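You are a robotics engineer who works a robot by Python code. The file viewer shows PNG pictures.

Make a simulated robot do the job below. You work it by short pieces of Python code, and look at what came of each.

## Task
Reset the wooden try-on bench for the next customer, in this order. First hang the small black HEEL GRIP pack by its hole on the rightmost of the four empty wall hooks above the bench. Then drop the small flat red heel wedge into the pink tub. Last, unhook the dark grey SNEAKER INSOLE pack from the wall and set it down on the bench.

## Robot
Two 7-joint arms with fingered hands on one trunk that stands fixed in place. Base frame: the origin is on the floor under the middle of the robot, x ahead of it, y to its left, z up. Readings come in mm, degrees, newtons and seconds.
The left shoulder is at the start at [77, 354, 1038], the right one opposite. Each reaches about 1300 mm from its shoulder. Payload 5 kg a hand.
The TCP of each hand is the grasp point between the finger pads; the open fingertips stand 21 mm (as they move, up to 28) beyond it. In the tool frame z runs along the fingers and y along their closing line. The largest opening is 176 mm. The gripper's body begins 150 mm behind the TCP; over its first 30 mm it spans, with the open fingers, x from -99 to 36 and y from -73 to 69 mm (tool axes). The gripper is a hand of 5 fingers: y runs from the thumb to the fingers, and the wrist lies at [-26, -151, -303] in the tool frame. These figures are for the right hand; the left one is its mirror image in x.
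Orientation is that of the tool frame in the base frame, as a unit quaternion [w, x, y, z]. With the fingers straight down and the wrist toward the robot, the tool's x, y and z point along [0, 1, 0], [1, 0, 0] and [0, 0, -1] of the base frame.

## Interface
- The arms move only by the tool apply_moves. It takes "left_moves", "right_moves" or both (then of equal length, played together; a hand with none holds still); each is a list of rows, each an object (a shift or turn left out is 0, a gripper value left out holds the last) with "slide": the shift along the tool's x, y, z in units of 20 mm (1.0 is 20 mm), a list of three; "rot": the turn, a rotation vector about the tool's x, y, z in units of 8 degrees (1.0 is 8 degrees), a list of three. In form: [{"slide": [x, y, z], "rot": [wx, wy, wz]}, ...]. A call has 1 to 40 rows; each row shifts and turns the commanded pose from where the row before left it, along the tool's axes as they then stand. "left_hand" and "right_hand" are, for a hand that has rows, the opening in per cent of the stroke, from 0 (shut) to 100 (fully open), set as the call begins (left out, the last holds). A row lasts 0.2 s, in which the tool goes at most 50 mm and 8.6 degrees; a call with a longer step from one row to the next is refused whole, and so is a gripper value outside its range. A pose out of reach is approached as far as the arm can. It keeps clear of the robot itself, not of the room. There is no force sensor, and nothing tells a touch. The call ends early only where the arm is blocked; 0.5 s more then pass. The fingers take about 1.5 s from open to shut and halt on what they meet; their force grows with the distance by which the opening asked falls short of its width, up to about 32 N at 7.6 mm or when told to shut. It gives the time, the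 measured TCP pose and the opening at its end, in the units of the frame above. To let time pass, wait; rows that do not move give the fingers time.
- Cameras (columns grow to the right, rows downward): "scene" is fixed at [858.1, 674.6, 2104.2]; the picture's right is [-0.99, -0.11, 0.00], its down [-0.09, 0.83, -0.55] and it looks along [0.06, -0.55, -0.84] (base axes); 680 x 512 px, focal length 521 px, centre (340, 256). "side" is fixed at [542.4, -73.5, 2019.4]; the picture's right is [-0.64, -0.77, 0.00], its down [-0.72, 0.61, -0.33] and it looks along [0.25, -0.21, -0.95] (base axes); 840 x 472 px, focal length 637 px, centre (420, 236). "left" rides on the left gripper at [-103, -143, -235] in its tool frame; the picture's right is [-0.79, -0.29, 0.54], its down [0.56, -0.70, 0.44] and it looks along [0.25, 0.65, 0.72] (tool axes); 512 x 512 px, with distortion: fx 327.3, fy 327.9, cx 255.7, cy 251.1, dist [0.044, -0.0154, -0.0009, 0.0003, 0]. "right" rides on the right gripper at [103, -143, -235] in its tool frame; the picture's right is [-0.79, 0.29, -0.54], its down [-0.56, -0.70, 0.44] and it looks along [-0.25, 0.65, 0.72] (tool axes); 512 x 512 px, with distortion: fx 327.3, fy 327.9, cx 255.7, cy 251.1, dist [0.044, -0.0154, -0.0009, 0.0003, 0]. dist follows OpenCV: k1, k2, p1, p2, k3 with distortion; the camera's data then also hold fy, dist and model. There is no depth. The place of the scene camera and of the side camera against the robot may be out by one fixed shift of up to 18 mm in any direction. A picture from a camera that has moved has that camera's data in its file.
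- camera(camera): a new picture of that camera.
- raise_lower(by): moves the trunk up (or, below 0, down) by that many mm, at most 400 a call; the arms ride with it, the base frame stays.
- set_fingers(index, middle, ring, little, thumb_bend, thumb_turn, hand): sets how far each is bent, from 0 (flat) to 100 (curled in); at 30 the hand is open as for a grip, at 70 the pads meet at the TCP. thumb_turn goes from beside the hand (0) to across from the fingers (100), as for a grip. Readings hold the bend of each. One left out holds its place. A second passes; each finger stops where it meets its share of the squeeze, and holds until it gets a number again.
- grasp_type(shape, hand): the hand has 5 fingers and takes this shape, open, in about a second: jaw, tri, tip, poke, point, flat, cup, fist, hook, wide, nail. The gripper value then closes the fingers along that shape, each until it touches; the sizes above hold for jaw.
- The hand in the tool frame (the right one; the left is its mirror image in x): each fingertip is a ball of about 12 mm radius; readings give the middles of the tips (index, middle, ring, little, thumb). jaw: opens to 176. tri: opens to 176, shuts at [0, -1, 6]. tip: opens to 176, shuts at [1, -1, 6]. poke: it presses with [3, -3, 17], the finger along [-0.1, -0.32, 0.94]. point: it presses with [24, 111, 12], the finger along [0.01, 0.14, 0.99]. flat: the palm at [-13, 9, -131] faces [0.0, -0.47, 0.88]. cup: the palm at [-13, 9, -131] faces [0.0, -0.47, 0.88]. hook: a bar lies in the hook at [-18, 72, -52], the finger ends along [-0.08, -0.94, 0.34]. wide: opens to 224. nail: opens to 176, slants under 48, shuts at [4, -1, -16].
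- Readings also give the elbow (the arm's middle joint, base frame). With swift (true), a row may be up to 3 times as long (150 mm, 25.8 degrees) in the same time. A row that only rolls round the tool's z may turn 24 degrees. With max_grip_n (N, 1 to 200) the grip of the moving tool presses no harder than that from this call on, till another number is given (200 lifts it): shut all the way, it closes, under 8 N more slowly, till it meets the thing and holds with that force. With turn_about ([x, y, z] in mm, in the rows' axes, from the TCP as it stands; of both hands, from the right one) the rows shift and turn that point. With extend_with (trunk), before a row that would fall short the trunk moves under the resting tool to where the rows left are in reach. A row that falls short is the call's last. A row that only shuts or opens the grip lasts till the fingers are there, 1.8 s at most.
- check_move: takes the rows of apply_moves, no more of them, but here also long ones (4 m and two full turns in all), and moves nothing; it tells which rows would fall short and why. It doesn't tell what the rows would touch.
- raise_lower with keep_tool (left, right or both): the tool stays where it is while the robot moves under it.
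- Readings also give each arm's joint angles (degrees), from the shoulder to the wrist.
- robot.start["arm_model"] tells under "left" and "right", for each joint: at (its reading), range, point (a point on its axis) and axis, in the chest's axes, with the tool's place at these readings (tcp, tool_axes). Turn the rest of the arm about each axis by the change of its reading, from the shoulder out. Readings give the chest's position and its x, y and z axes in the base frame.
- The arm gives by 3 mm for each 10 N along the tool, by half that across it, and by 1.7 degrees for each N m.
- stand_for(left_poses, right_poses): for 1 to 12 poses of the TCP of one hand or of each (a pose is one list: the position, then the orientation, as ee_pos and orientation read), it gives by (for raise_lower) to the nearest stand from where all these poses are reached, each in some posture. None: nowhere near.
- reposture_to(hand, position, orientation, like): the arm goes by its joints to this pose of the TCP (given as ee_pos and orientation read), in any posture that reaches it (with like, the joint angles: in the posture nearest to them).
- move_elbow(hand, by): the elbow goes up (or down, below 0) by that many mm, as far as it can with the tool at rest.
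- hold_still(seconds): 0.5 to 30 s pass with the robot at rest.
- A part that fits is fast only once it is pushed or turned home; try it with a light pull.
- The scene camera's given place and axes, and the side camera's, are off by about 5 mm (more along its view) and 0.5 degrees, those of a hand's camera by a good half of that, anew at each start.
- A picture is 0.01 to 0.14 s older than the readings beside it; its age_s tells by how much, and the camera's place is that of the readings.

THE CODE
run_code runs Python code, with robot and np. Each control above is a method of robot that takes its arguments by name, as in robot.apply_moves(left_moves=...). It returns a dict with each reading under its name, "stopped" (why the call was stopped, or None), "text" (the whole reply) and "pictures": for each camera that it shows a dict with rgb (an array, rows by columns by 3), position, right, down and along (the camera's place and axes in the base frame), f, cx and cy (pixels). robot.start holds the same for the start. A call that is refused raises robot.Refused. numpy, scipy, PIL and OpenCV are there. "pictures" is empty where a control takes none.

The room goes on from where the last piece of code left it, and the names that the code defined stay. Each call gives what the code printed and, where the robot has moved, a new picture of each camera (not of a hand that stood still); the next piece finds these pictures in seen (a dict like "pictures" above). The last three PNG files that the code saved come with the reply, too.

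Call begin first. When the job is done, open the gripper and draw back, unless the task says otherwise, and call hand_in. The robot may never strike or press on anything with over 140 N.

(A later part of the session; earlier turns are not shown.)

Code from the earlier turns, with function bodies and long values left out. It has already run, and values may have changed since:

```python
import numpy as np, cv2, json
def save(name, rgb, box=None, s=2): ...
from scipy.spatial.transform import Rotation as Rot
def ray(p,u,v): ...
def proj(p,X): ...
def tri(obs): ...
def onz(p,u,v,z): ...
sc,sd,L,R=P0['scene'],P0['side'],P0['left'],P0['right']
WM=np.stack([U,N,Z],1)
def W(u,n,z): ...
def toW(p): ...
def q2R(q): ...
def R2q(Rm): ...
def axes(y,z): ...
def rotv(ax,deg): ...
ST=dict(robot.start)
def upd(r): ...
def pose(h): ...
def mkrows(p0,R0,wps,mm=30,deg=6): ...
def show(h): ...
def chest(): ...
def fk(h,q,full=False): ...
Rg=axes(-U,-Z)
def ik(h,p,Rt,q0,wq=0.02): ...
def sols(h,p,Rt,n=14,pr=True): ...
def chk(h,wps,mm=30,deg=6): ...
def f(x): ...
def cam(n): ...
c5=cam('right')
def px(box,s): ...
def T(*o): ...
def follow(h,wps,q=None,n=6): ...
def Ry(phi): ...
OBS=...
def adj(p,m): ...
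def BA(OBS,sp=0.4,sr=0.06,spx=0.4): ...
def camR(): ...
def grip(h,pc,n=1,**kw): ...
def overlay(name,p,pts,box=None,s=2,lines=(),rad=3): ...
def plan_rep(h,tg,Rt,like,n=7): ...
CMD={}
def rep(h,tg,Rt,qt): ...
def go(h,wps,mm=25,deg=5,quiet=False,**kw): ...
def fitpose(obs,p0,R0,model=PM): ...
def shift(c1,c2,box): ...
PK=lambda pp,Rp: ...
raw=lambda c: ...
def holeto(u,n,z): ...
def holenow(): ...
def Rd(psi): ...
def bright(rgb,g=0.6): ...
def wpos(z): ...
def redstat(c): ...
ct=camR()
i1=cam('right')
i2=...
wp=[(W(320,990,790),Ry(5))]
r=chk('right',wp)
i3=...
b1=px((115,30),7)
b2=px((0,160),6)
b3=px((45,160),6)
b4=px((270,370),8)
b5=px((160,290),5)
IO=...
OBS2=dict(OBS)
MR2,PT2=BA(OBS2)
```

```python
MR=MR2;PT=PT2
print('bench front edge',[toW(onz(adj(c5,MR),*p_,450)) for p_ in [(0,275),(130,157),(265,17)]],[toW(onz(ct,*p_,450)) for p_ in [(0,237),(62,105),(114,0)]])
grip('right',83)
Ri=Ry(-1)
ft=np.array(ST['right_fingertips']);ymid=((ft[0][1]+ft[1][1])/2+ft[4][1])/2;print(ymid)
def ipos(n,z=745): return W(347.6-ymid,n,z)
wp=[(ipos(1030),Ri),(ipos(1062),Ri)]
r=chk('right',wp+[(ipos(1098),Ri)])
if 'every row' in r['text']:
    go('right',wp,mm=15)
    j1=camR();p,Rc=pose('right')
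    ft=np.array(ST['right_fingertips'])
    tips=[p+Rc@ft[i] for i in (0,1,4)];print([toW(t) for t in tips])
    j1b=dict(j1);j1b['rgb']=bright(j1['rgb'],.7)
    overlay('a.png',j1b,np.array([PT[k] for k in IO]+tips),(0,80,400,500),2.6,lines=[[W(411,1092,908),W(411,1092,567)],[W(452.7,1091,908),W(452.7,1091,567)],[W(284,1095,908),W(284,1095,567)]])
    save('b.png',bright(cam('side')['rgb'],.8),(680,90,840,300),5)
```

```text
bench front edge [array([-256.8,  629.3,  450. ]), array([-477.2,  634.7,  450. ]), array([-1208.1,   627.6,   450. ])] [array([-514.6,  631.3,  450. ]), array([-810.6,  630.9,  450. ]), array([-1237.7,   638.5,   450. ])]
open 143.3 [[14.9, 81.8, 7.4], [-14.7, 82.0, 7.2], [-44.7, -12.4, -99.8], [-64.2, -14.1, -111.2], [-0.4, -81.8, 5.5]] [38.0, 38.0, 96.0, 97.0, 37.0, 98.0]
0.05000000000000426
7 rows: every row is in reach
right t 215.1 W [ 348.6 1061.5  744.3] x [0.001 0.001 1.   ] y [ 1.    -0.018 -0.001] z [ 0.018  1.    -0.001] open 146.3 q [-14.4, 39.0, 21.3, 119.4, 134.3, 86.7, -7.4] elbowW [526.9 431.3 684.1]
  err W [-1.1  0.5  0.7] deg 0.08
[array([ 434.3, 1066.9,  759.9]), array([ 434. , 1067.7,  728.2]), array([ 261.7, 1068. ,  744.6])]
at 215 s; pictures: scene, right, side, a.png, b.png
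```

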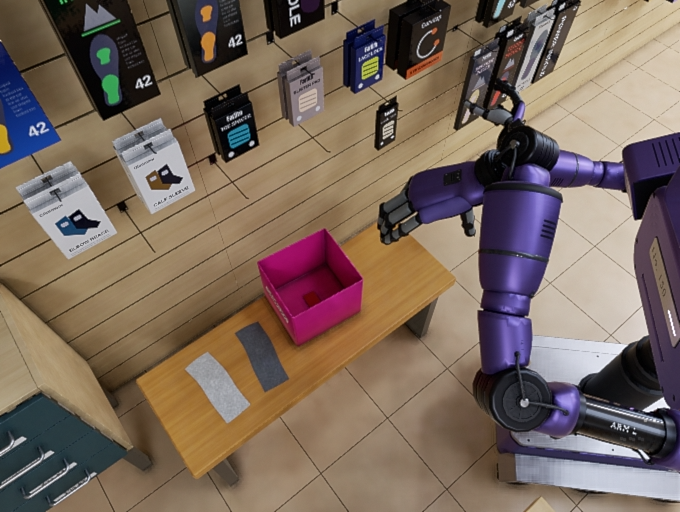

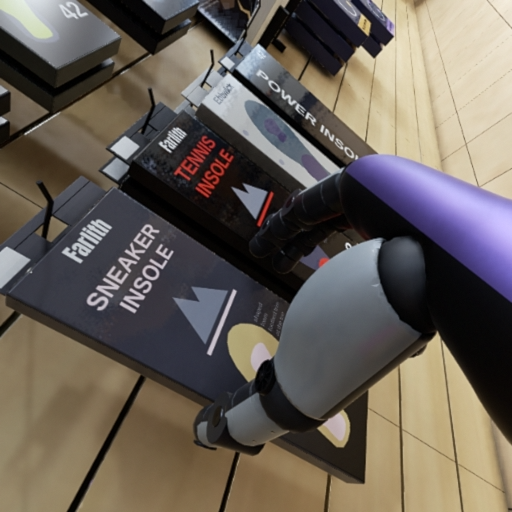

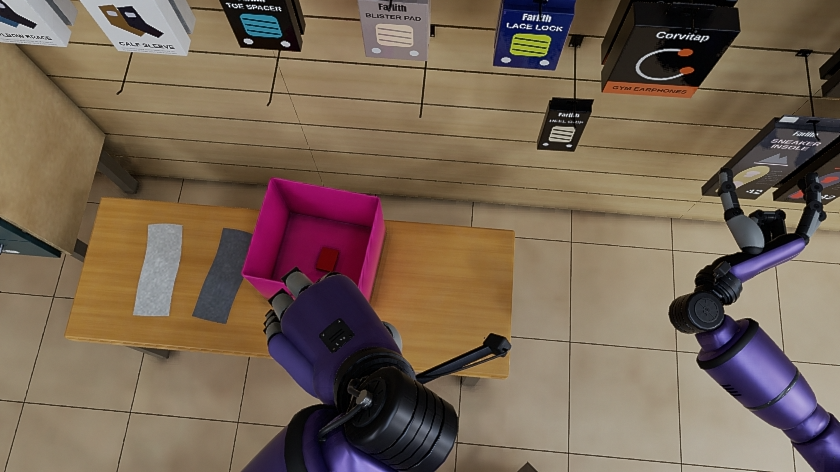

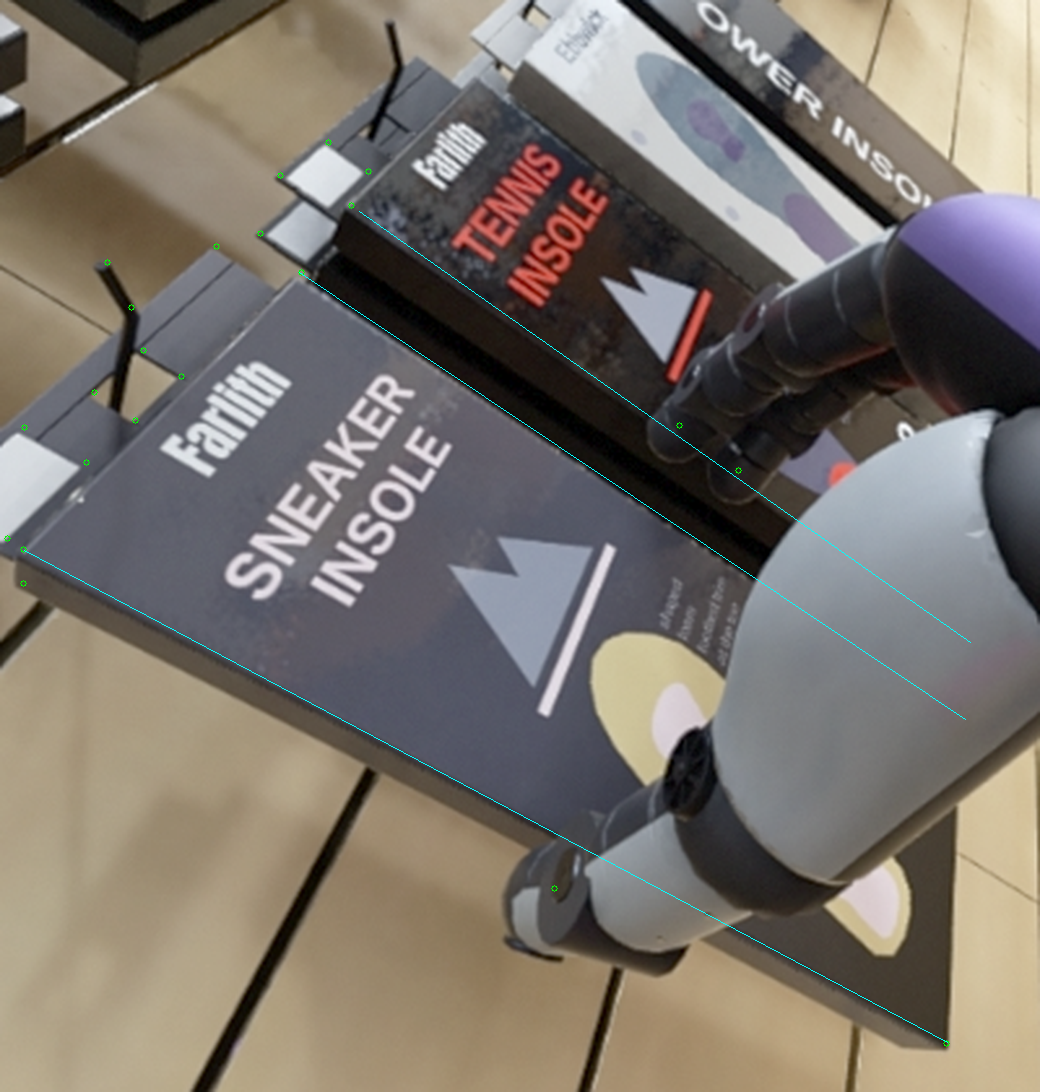

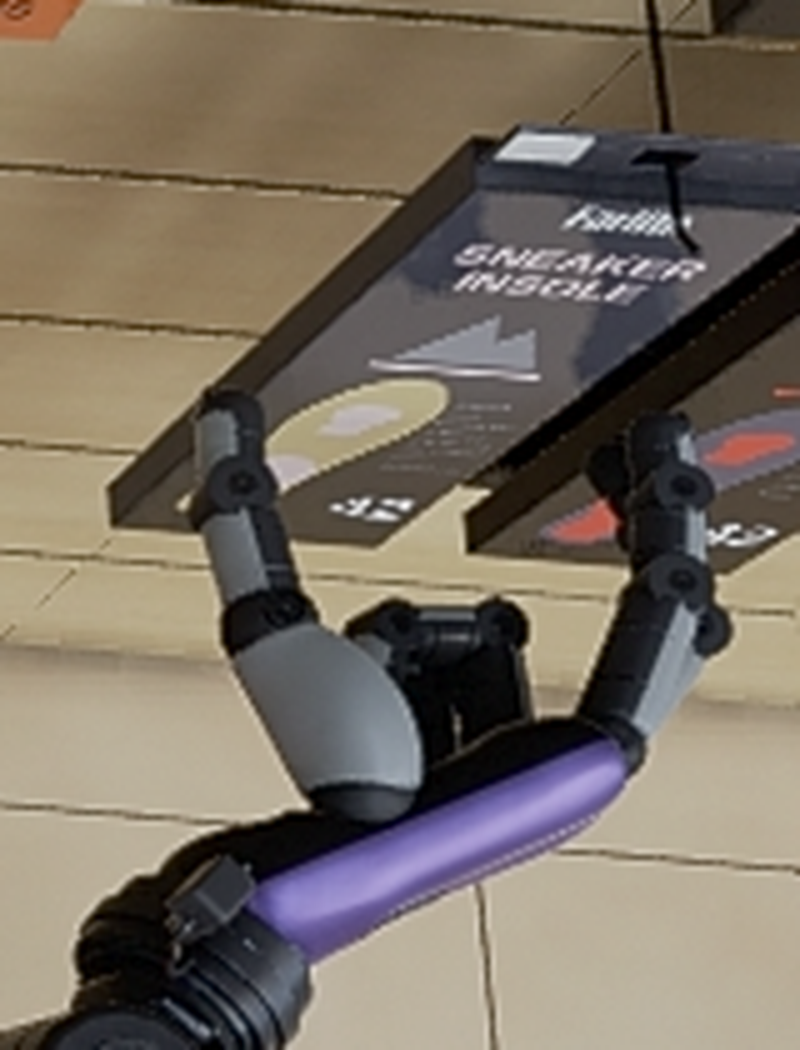

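```python
def ipos(n,z=745): return W(345.3,n,z)
go('right',[(ipos(1070),Ri),(ipos(1099),Ri)],mm=6)
j2=camR();p,Rc=pose('right')
ft=np.array(ST['right_fingertips']);tips=[p+Rc@ft[i] for i in (0,1,4)];print([toW(t) for t in tips])
j2b=dict(j2);j2b['rgb']=bright(j2['rgb'],.7)
overlay('a.png',j2b,np.array([PT[k] for k in IO]+tips),(0,60,400,500),2.5,lines=[[W(411,1092,908),W(411,1092,567)],[W(452.7,1091,908),W(452.7,1091,567)],[W(284,1095,908),W(284,1095,567)]])
save('b.png',bright(cam('side')['rgb'],.8),(680,90,840,300),5)
```

```text
right t 217.0 W [ 345.6 1099.9  744.7] x [ 0. -0.  1.] y [ 1.    -0.017  0.   ] z [ 0.017  1.    -0.   ] open 146.3 q [-10.4, 40.9, 20.3, 114.9, 135.6, 85.2, -7.4] elbowW [517.  458.3 685. ]
  err W [-0.3 -0.9  0.3] deg 0.05
[array([ 431.3, 1105.4,  760.4]), array([ 431. , 1106.2,  728.7]), array([ 258.7, 1106.2,  744.9])]
at 217 s; pictures: scene, right, side, a.png, b.png
```

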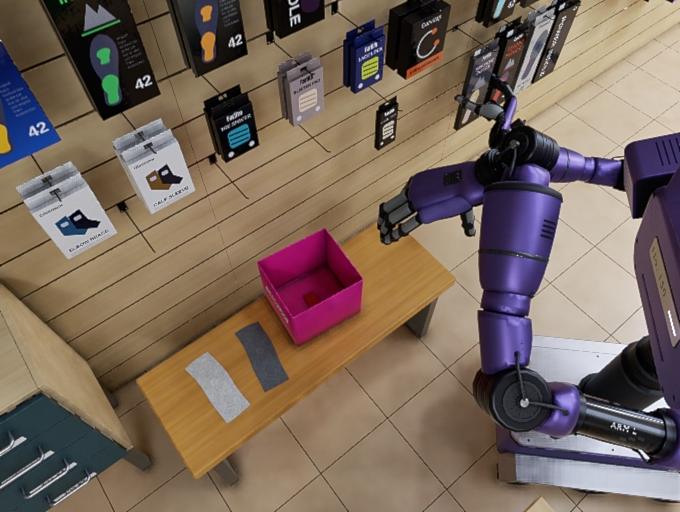

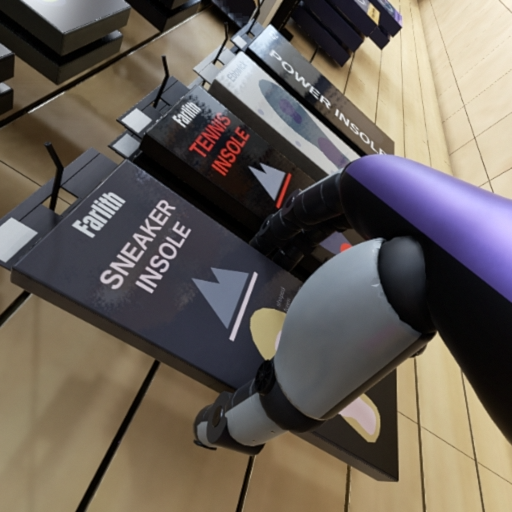

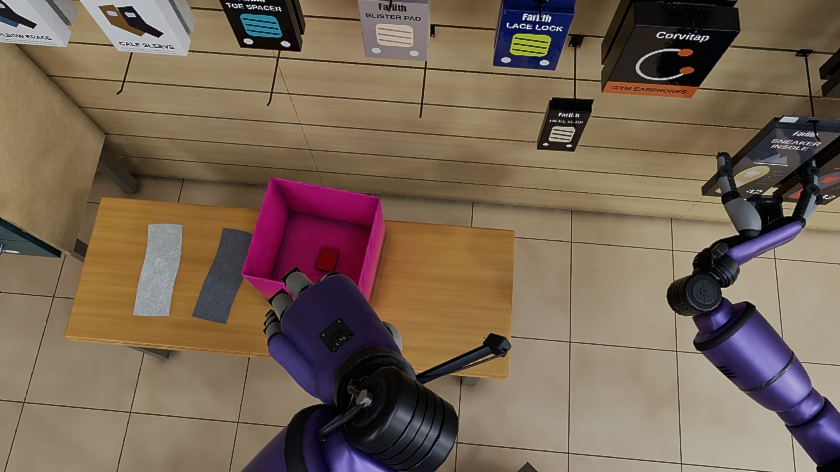

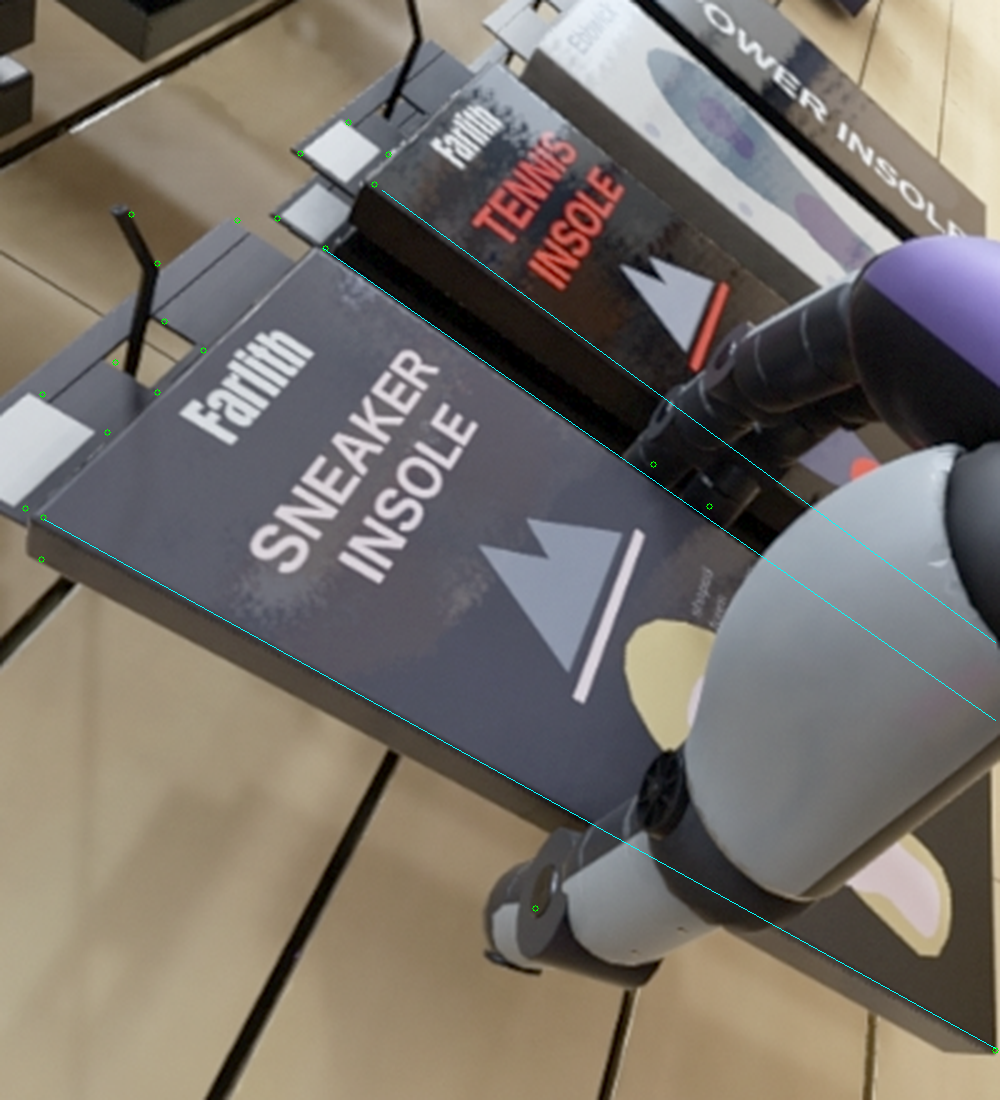

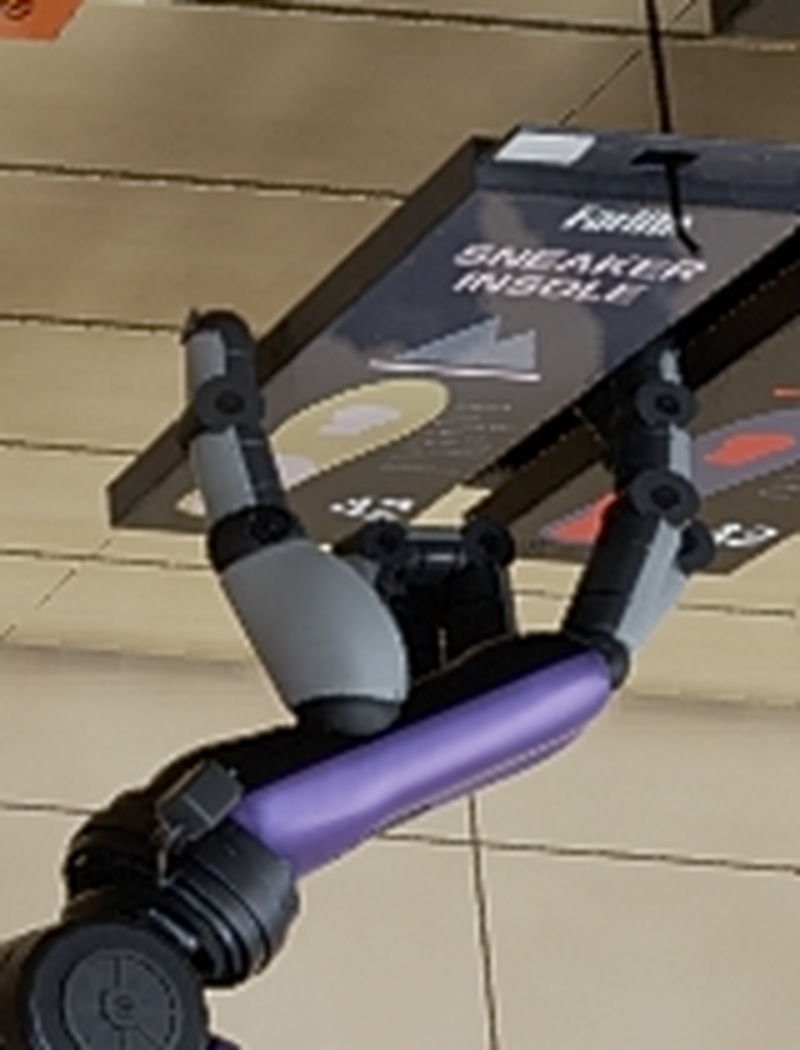

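```python
go('right',[(W(346,1097.5,745),Ri)],mm=2)
grip('right',0,max_grip_n=6)
grip('right',0,n=3,max_grip_n=20)
show('right')
j3=camR()
save('a.png',bright(j3['rgb'],.7),(0,120,160,300),6)
save('b.png',bright(cam('side')['rgb'],.8),(680,90,840,300),5)
save('c.png',bright(j3['rgb'],.7),(170,200,420,500),4)
```

```text
right t 217.5 W [ 348.1 1097.4  744.5] x [0.001 0.001 1.   ] y [ 1.    -0.015 -0.001] z [ 0.015  1.    -0.001] open 146.3 q [-10.8, 40.8, 20.6, 115.2, 135.8, 85.1, -7.5] elbowW [518.1 459.1 687.9]
  err W [-2.1  0.1  0.5] deg 0.15
open 128.0 [[15.5, 75.7, 6.7], [-14.6, 75.5, 6.7], [-44.5, -12.9, -96.8], [-63.4, -14.9, -107.7], [-0.2, -79.1, 4.9]] [41.0, 41.0, 95.0, 96.0, 41.0, 99.0]
open 124.3 [[15.2, 74.4, 7.0], [-14.9, 74.4, 7.1], [-43.4, -11.4, -111.4], [-64.5, -11.1, -121.7], [0.1, -74.8, 6.5]] [42.0, 42.0, 100.0, 100.0, 42.0, 99.0]
right t 219.9 W [ 347.9 1097.6  744.6] x [0.001 0.001 1.   ] y [ 1.    -0.015 -0.001] z [ 0.015  1.    -0.001] open 124.3 q [-10.7, 40.8, 20.5, 115.1, 135.7, 85.2, -7.5] elbowW [518.1 459.1 687.9]
at 220 s; pictures: scene, right, side, a.png, b.png, c.png
```

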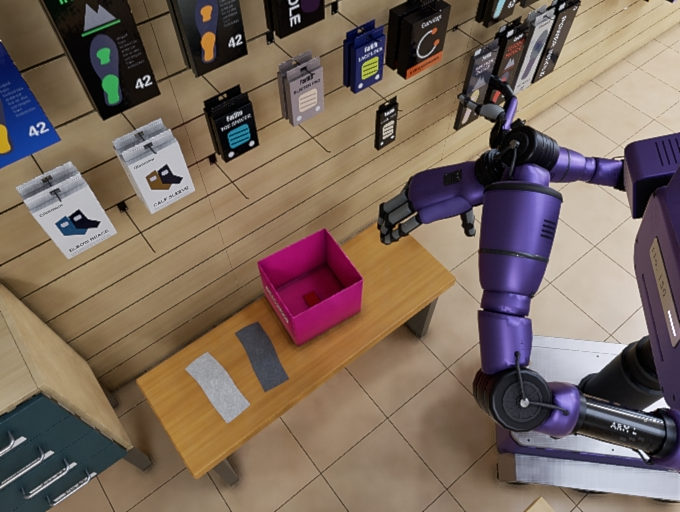

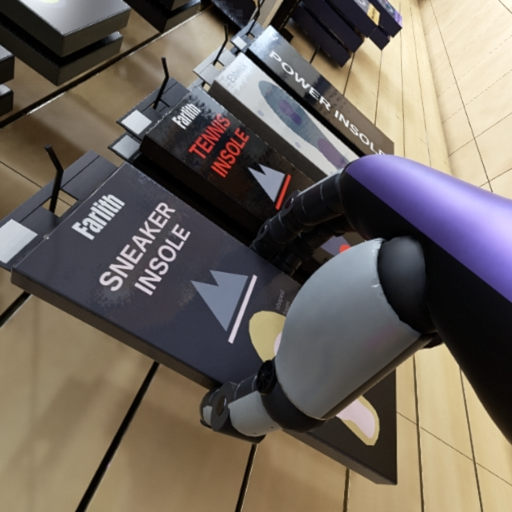

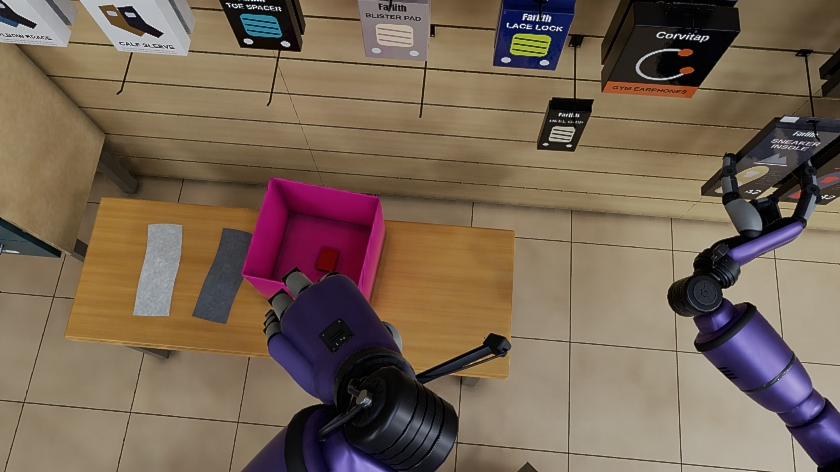

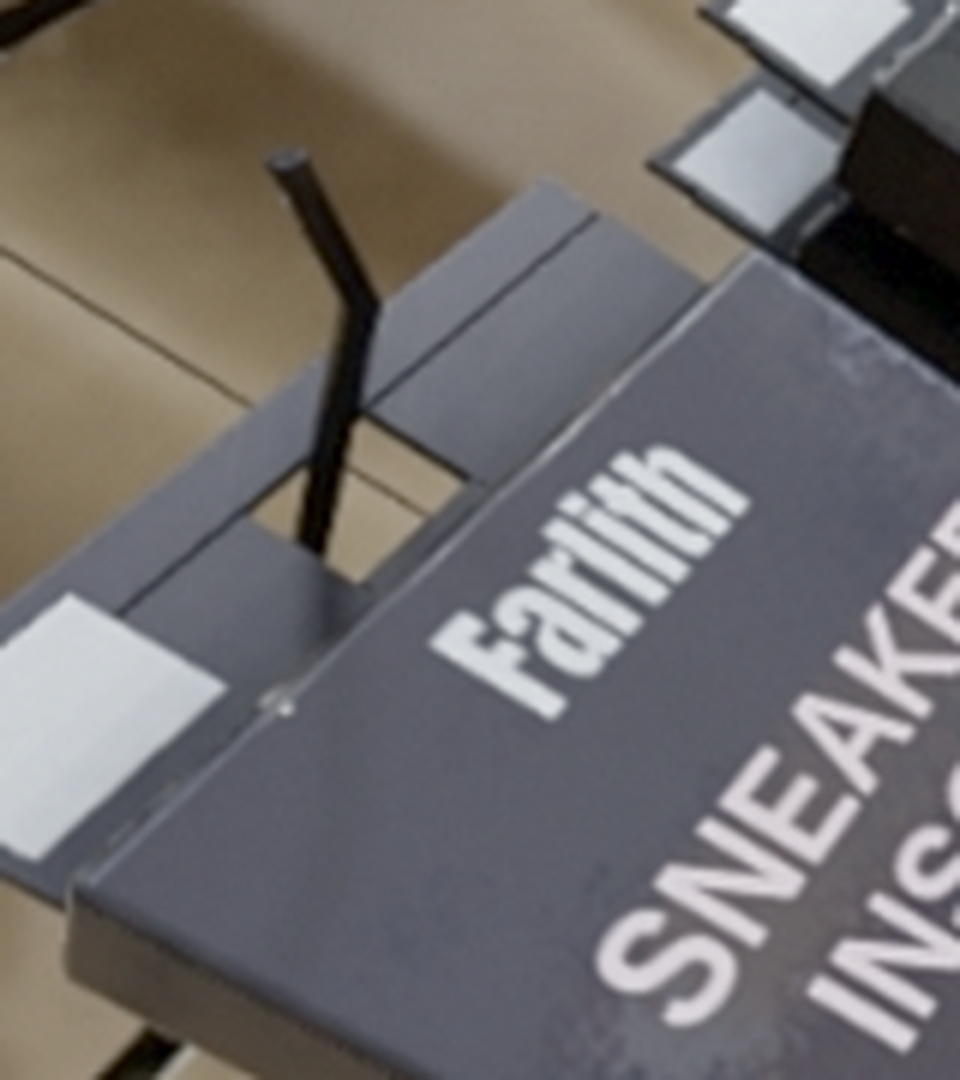

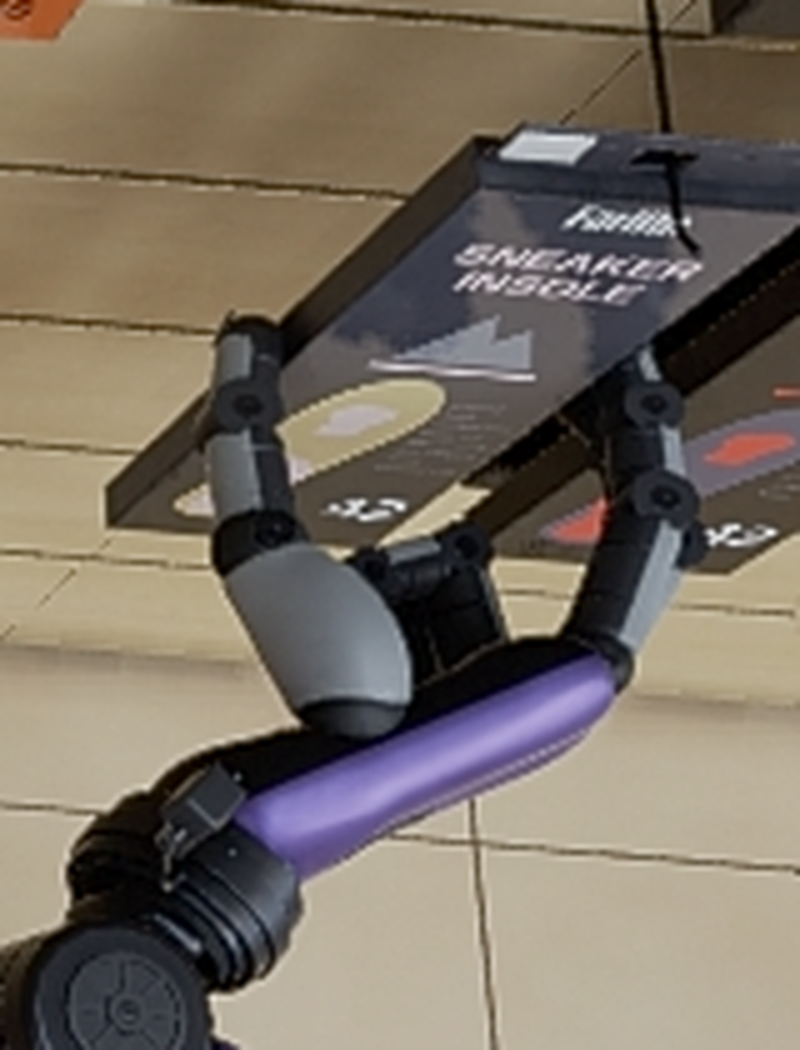

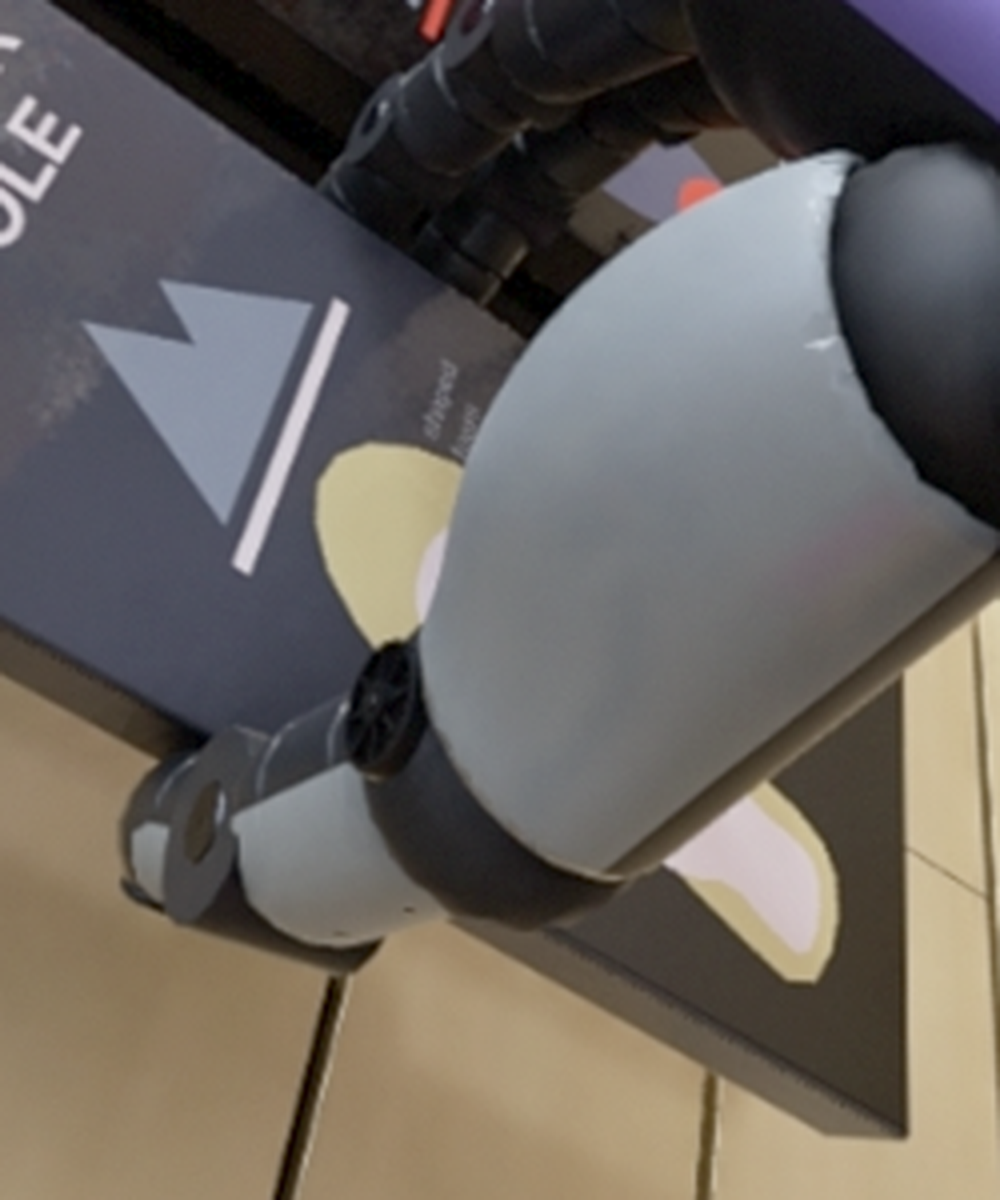

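```python
go('right',[(W(346,1097.5,749.5),Ri)],mm=2)
j4=camR();print(shift(j3,j4,(80,190,190,300)))
go('right',[(W(346,1066,749.8),Ri)],mm=5)
j5=camR();print(shift(j3,j5,(80,190,190,300)))
save('a.png',bright(j4['rgb'],.7),(0,120,140,260),6);save('b.png',bright(j5['rgb'],.7),(0,120,140,260),6)
```

```text
right t 220.9 W [ 346.2 1098.   749.8] x [0.001 0.001 1.   ] y [ 1.    -0.015 -0.001] z [ 0.015  1.    -0.001] open 124.3 q [-10.7, 40.8, 20.8, 115.6, 136.0, 85.4, -8.0] elbowW [518.1 459.1 687.9]
  err W [-0.2 -0.5 -0.3] deg 0.15
(array([-0.14,  0.42], dtype=float32), 0.995)
right t 222.7 W [ 345.1 1065.8  751.4] x [0.001 0.001 1.   ] y [ 1.    -0.015 -0.001] z [ 0.015  1.    -0.001] open 124.3 q [-13.8, 39.4, 21.4, 119.6, 134.9, 87.0, -8.3] elbowW [525.2 437.  684.7]
  err W [ 0.9  0.2 -1.6] deg 0.15
(array([-0.17,  0.41], dtype=float32), 0.995)
at 223 s; pictures: scene, right, side, a.png, b.png
```

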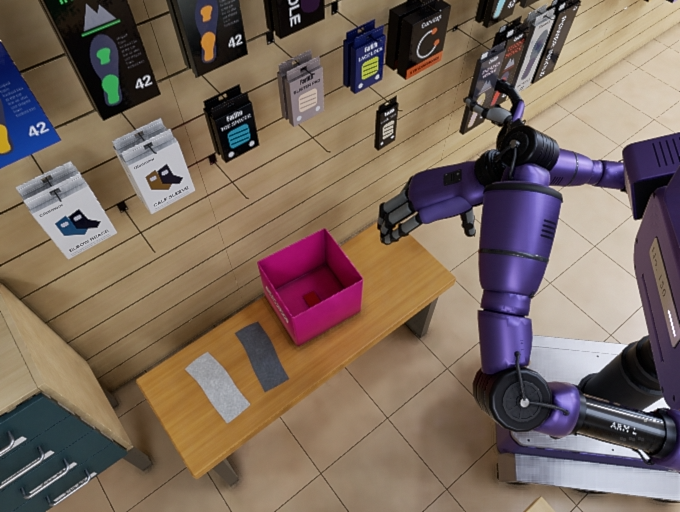

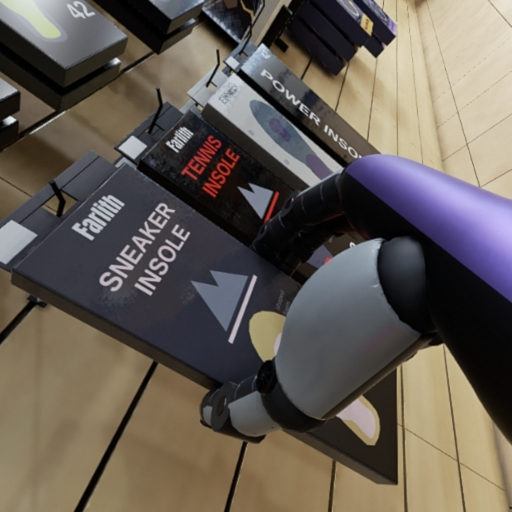

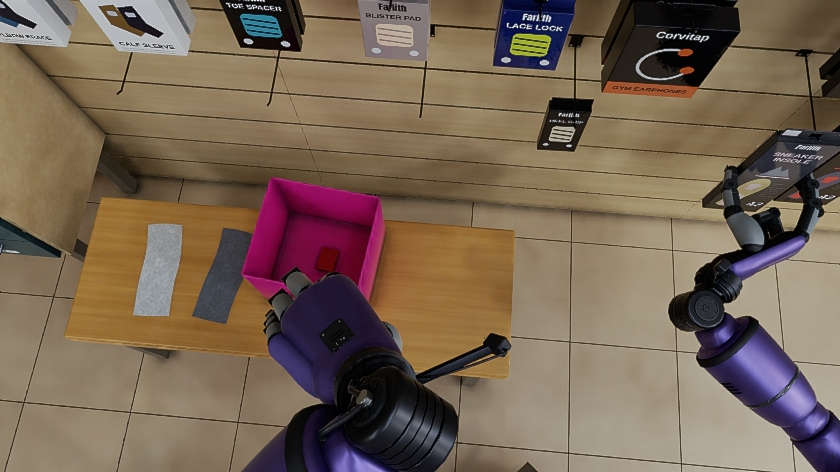

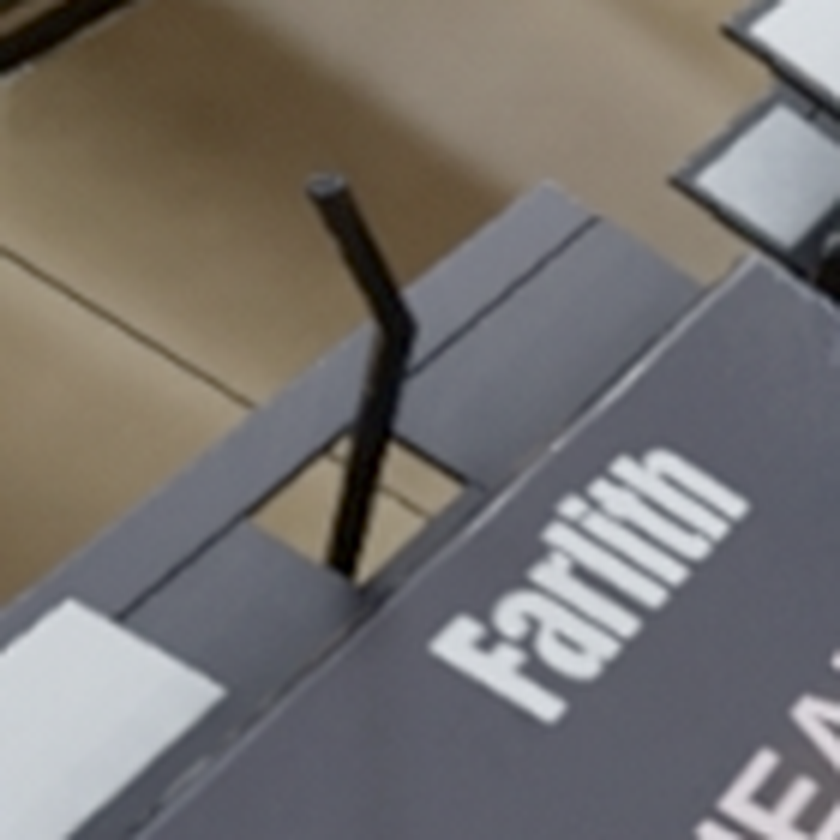

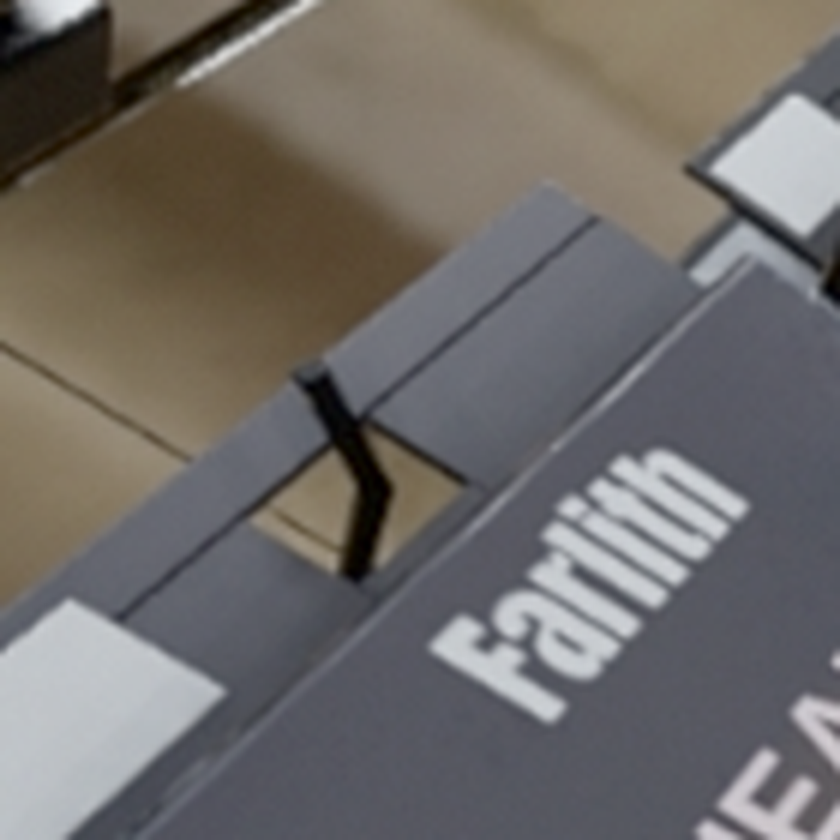

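```python
go('right',[(W(346,1063,749.8),Ri),(W(346,1049,758.5),Ri)],mm=3)
j6=camR();s=shift(j3,j6,(80,190,190,300));print(s)
save('a.png',bright(j6['rgb'],.7),(0,120,140,260),6)
if np.linalg.norm(s[0])<2:
    go('right',[(W(346,1035,759.5),Ri)],mm=4)
    j7=camR();s=shift(j3,j7,(80,190,190,300));print(s)
    if np.linalg.norm(s[0])<2: go('right',[(W(346,990,759.5),Ri)],mm=10)
```

```text
right t 224.6 W [ 346.  1049.8  757. ] x [-0.     0.004  1.   ] y [ 1.    -0.018  0.   ] z [ 0.018  1.    -0.004] open 124.3 q [-15.2, 38.6, 22.2, 122.1, 134.7, 87.8, -9.2] elbowW [530.  424.8 686.3]
  err W [ 0.  -0.8  1.5] deg 0.26
(array([-0.14,  0.43], dtype=float32), 0.994)
right t 225.7 W [ 346.1 1036.1  760. ] x [-0.     0.004  1.   ] y [ 1.    -0.018  0.   ] z [ 0.018  1.    -0.004] open 124.3 q [-16.7, 38.2, 22.4, 123.9, 134.3, 88.6, -9.1] elbowW [535.4 421.6 688.4]
  err W [-0.1 -1.1 -0.5] deg 0.26
(array([-0.15,  0.45], dtype=float32), 0.989)
right t 227.2 W [345.8 990.2 758.4] x [-0.     0.004  1.   ] y [ 1.    -0.018  0.   ] z [ 0.018  1.    -0.004] open 124.3 q [-20.6, 35.8, 22.4, 128.9, 132.1, 90.4, -9.1] elbowW [546.3 383.3 687.5]
  err W [ 0.2 -0.2  1.1] deg 0.26
at 227 s; pictures: scene, right, side, a.png
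```

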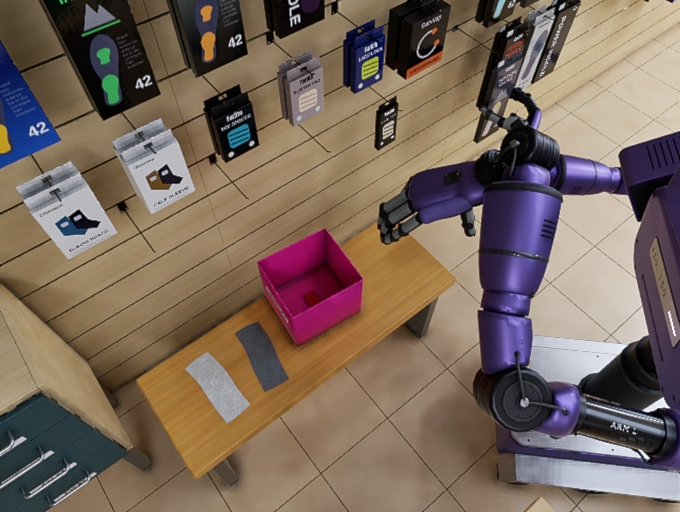

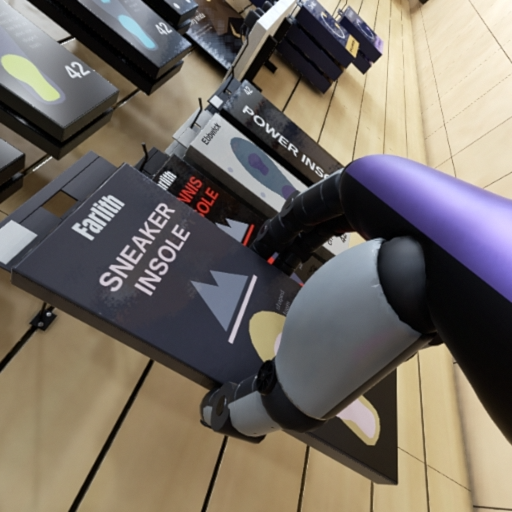

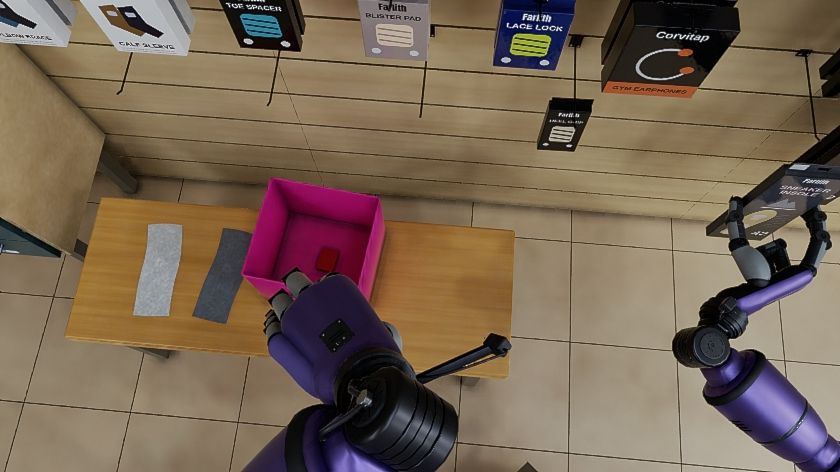

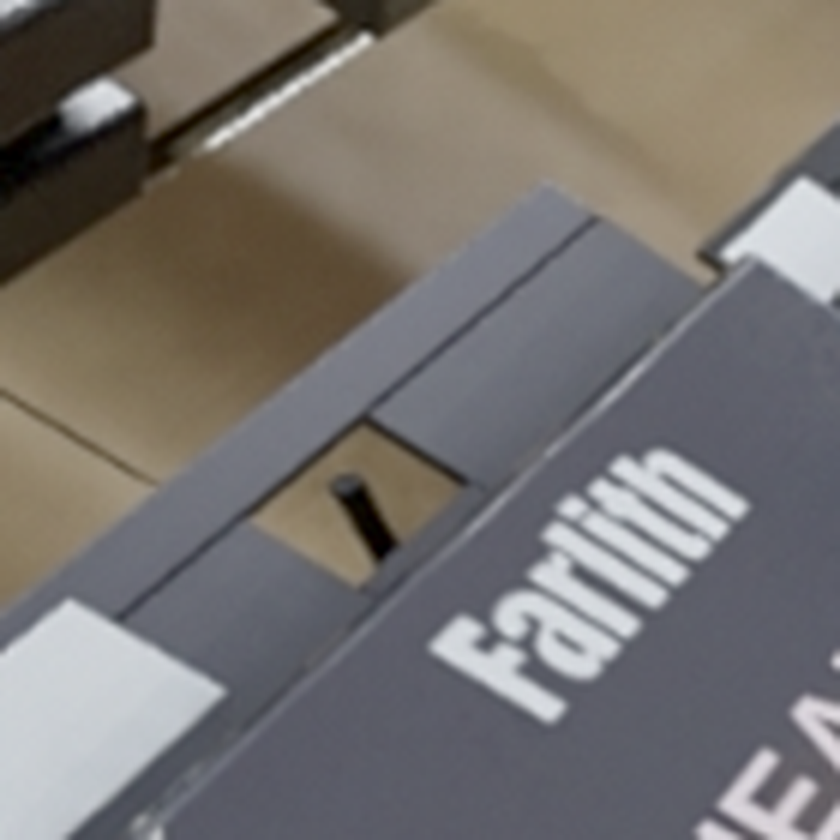

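```python
packT=np.array([[x,y,z] for x in(-178,192) for y in(-64,64) for z in(-6,20)],float)
def sweep(wps):
    p,Rc=CMD['right']
    for p1,R1 in wps:
        rv=Rot.from_matrix(Rc.T@R1).as_rotvec();P=[]
        for t in np.linspace(0,1,12):
            P+=list(((p+(p1-p)*t)+packT@(Rc@Rot.from_rotvec(rv*t).as_matrix()).T)@WM)
        P=np.array(P);print('  to',toW(p1),'pack min',P.min(0).round(0),'max',P.max(0).round(0));p,Rc=p1,R1
wpA=[(W(180,950,720),Ry(25)),(W(-60,870,700),Ry(70)),(W(-200,830,700),Ry(115))]
wpB=[(W(-280,815,670),Rg),(W(-300,820,520),Rg)]
sweep(wpA+wpB)
q=follow('right',wpA+wpB)
r=chk('right',wpA,mm=40,deg=8);r=chk('right',wpA+wpB,mm=48,deg=8.4)
```

```text
to [180. 950. 720.] pack min [114. 918. 542.] max [ 410. 1011.  952.]
  to [-60. 870. 700.] pack min [-101.  808.  522.] max [241. 995. 912.]
  to [-200.  830.  700.] pack min [-245.  764.  522.] max [-32. 937. 892.]
  to [-280.  815.  670.] pack min [-360.  618.  510.] max [-140. 1001.  893.]
  to [-300.  820.  520.] pack min [-364.  623.  500.] max [-216.  998.  676.]
[180. 950. 720.] [-26.  39.  11. 132. 127.  75.  -1.] e 0.0 elb [571. 382. 715.] wr [171. 612. 694.]
[-60. 870. 700.] [-27.  53.   4. 128. 120.  41.  16.] e 0.0 elb [595. 471. 783.] wr [173. 625. 674.]
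[-200.  830.  700.] [ 11.  75. -31. 106.  49.  26. 103.] e 0.0 elb [515. 660. 887.] wr [138. 821. 674.]
[-280.  815.  670.] [ 137.   53. -144.  107.  -69.   24.  169.] e 2.2 elb [ 274.  776. 1189.] wr [-129.  844.  972.]
[-300.  820.  520.] [ 121.   47. -144.   99.  -72.   12.  169.] e 2.4 elb [ 200.  798. 1121.] wr [-149.  850.  822.]
18 rows: every row is in reach
33 rows: every row is in reach
at 227 s; pictures: scene, side
```

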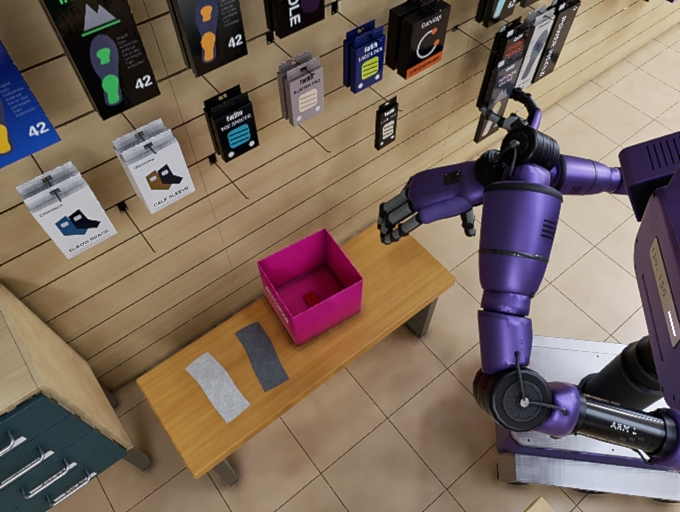

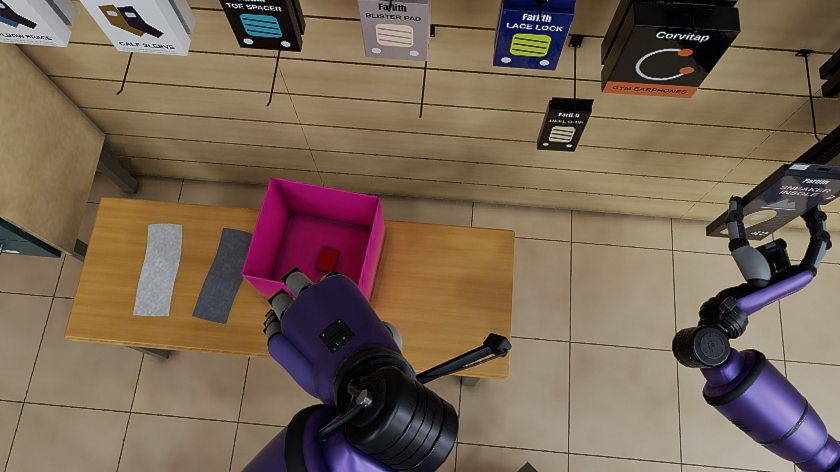

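```python
go('right',wpA[:2],mm=20,deg=4)
print(shift(j3,camR(),(80,190,190,300)))
q=follow('right',wpA[2:]+wpB)
sols('right',*wpA[1],10)
```

```text
right t 232.3 W [-58.5 869.4 699.4] x [-0.     0.002  1.   ] y [ 0.344  0.939 -0.002] z [-0.939  0.344 -0.001] open 121.1 q [-29.1, 52.3, 5.7, 129.7, 118.2, 41.1, 16.9] elbowW [600.4 458.7 788.4]
  err W [-1.5  0.6  0.6] deg 0.15
(array([ 0.85, -0.14], dtype=float32), 0.939)
[-200.  830.  700.] [ 10.  75. -30. 107.  49.  26. 103.] e 0.0 elb [515. 660. 887.] wr [138. 821. 674.]
[-280.  815.  670.] [ 137.   53. -144.  107.  -69.   24.  169.] e 2.4 elb [ 274.  776. 1188.] wr [-129.  845.  972.]
[-300.  820.  520.] [ 122.   47. -144.   99.  -72.   12.  169.] e 2.6 elb [ 200.  799. 1121.] wr [-149.  850.  822.]
  m 15 [ 24.  85. -66. 129. 122.  73.  38.] elbow [526. 676. 968.] wrist [173. 625. 674.]
  m 15 [ 54.  86. -97. 129. 123.  76.  40.] elbow [515. 687. 978.] wrist [173. 625. 674.]
  m 15 [-26.  48.   7. 129. 121.  36.  11.] elbow [588. 438. 755.] wrist [173. 625. 674.]
  m 15 [  15.   85.  -57.  129.  -58.  -73. -142.] elbow [530. 671. 964.] wrist [173. 625. 674.]
  m 15 [  -9.   -1.   30.  129. -132.   23. -125.] elbow [318. 200. 563.] wrist [173. 625. 674.]
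  m 15 [-23.  34.  12. 129. 130.  24.  -5.] elbow [549. 357. 686.] wrist [173. 625. 674.]
at 232 s; pictures: scene, right, side
```

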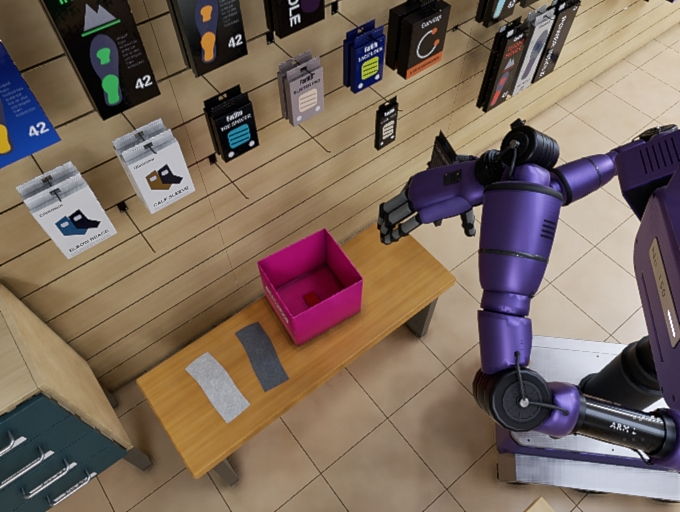

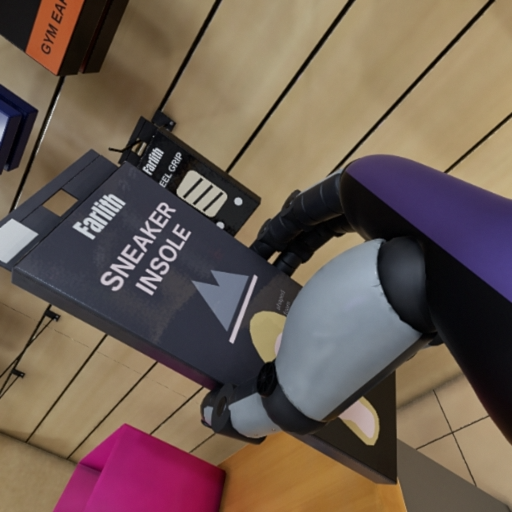

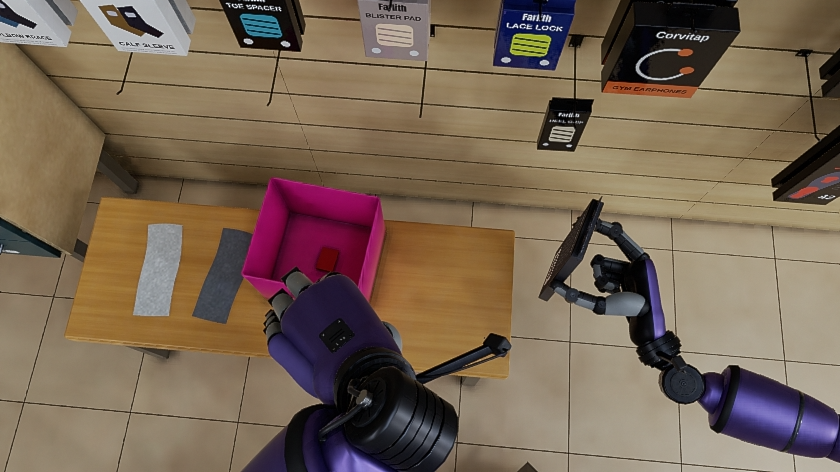

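```python
print(ST['right_fingertips'],ST['right_bend'])
k0=camR()
r=upd(robot.move_elbow(hand='right',by=-130));show('right');print(ST['right_fingertips'])
k1_=camR()
for b in [(80,190,130,245),(190,265,262,345),(340,400,400,490)]: print(shift(j3,k0,b),shift(k0,k1_,b))
save('a.png',bright(k1_['rgb'],.7),(170,200,420,500),4)
q=follow('right',wpA[2:]+wpB)
```

```text
[[15.2, 74.4, 7.0], [-16.8, 73.9, 7.3], [-43.9, -7.3, -113.1], [-64.8, -9.8, -123.4], [-0.9, -75.7, 4.9]] [42.0, 42.0, 100.0, 100.0, 43.0, 99.0]
right t 234.3 W [-61.3 869.4 700.9] x [-0.003  0.     1.   ] y [0.343 0.939 0.001] z [-0.939  0.343 -0.003] open 120.9 q [-22.7, 26.9, 16.3, 129.6, 138.4, 18.4, -18.1] elbowW [524.  307.6 658.9]
[[15.2, 74.4, 7.0], [-16.8, 73.9, 7.3], [-43.9, -7.3, -113.1], [-64.8, -9.8, -123.4], [-0.9, -75.7, 4.9]]
(array([ 0.86, -0.34], dtype=float32), 0.988) (array([ 0.18, -0.14], dtype=float32), 0.999)
(array([0.78, 0.02], dtype=float32), 0.996) (array([0.12, 0.01], dtype=float32), 0.999)
(array([0.59, 0.56], dtype=float32), 0.954) (array([-0.21,  0.07], dtype=float32), 0.998)
[-200.  830.  700.] [ -3.  51.   2. 106. 147. -22.  -9.] e 0.0 elb [504. 543. 724.] wr [138. 821. 674.]
[-280.  815.  670.] [ 61.  56. -42. 107.  75. -69.  -7.] e 0.0 elb [310. 757. 856.] wr [-129.  841.  973.]
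[-300.  820.  520.] [ 53.  52. -46.  99.  69. -59. -12.] e 0.0 elb [298. 733. 800.] wr [-149.  846.  823.]
at 234 s; pictures: scene, side, a.png
```

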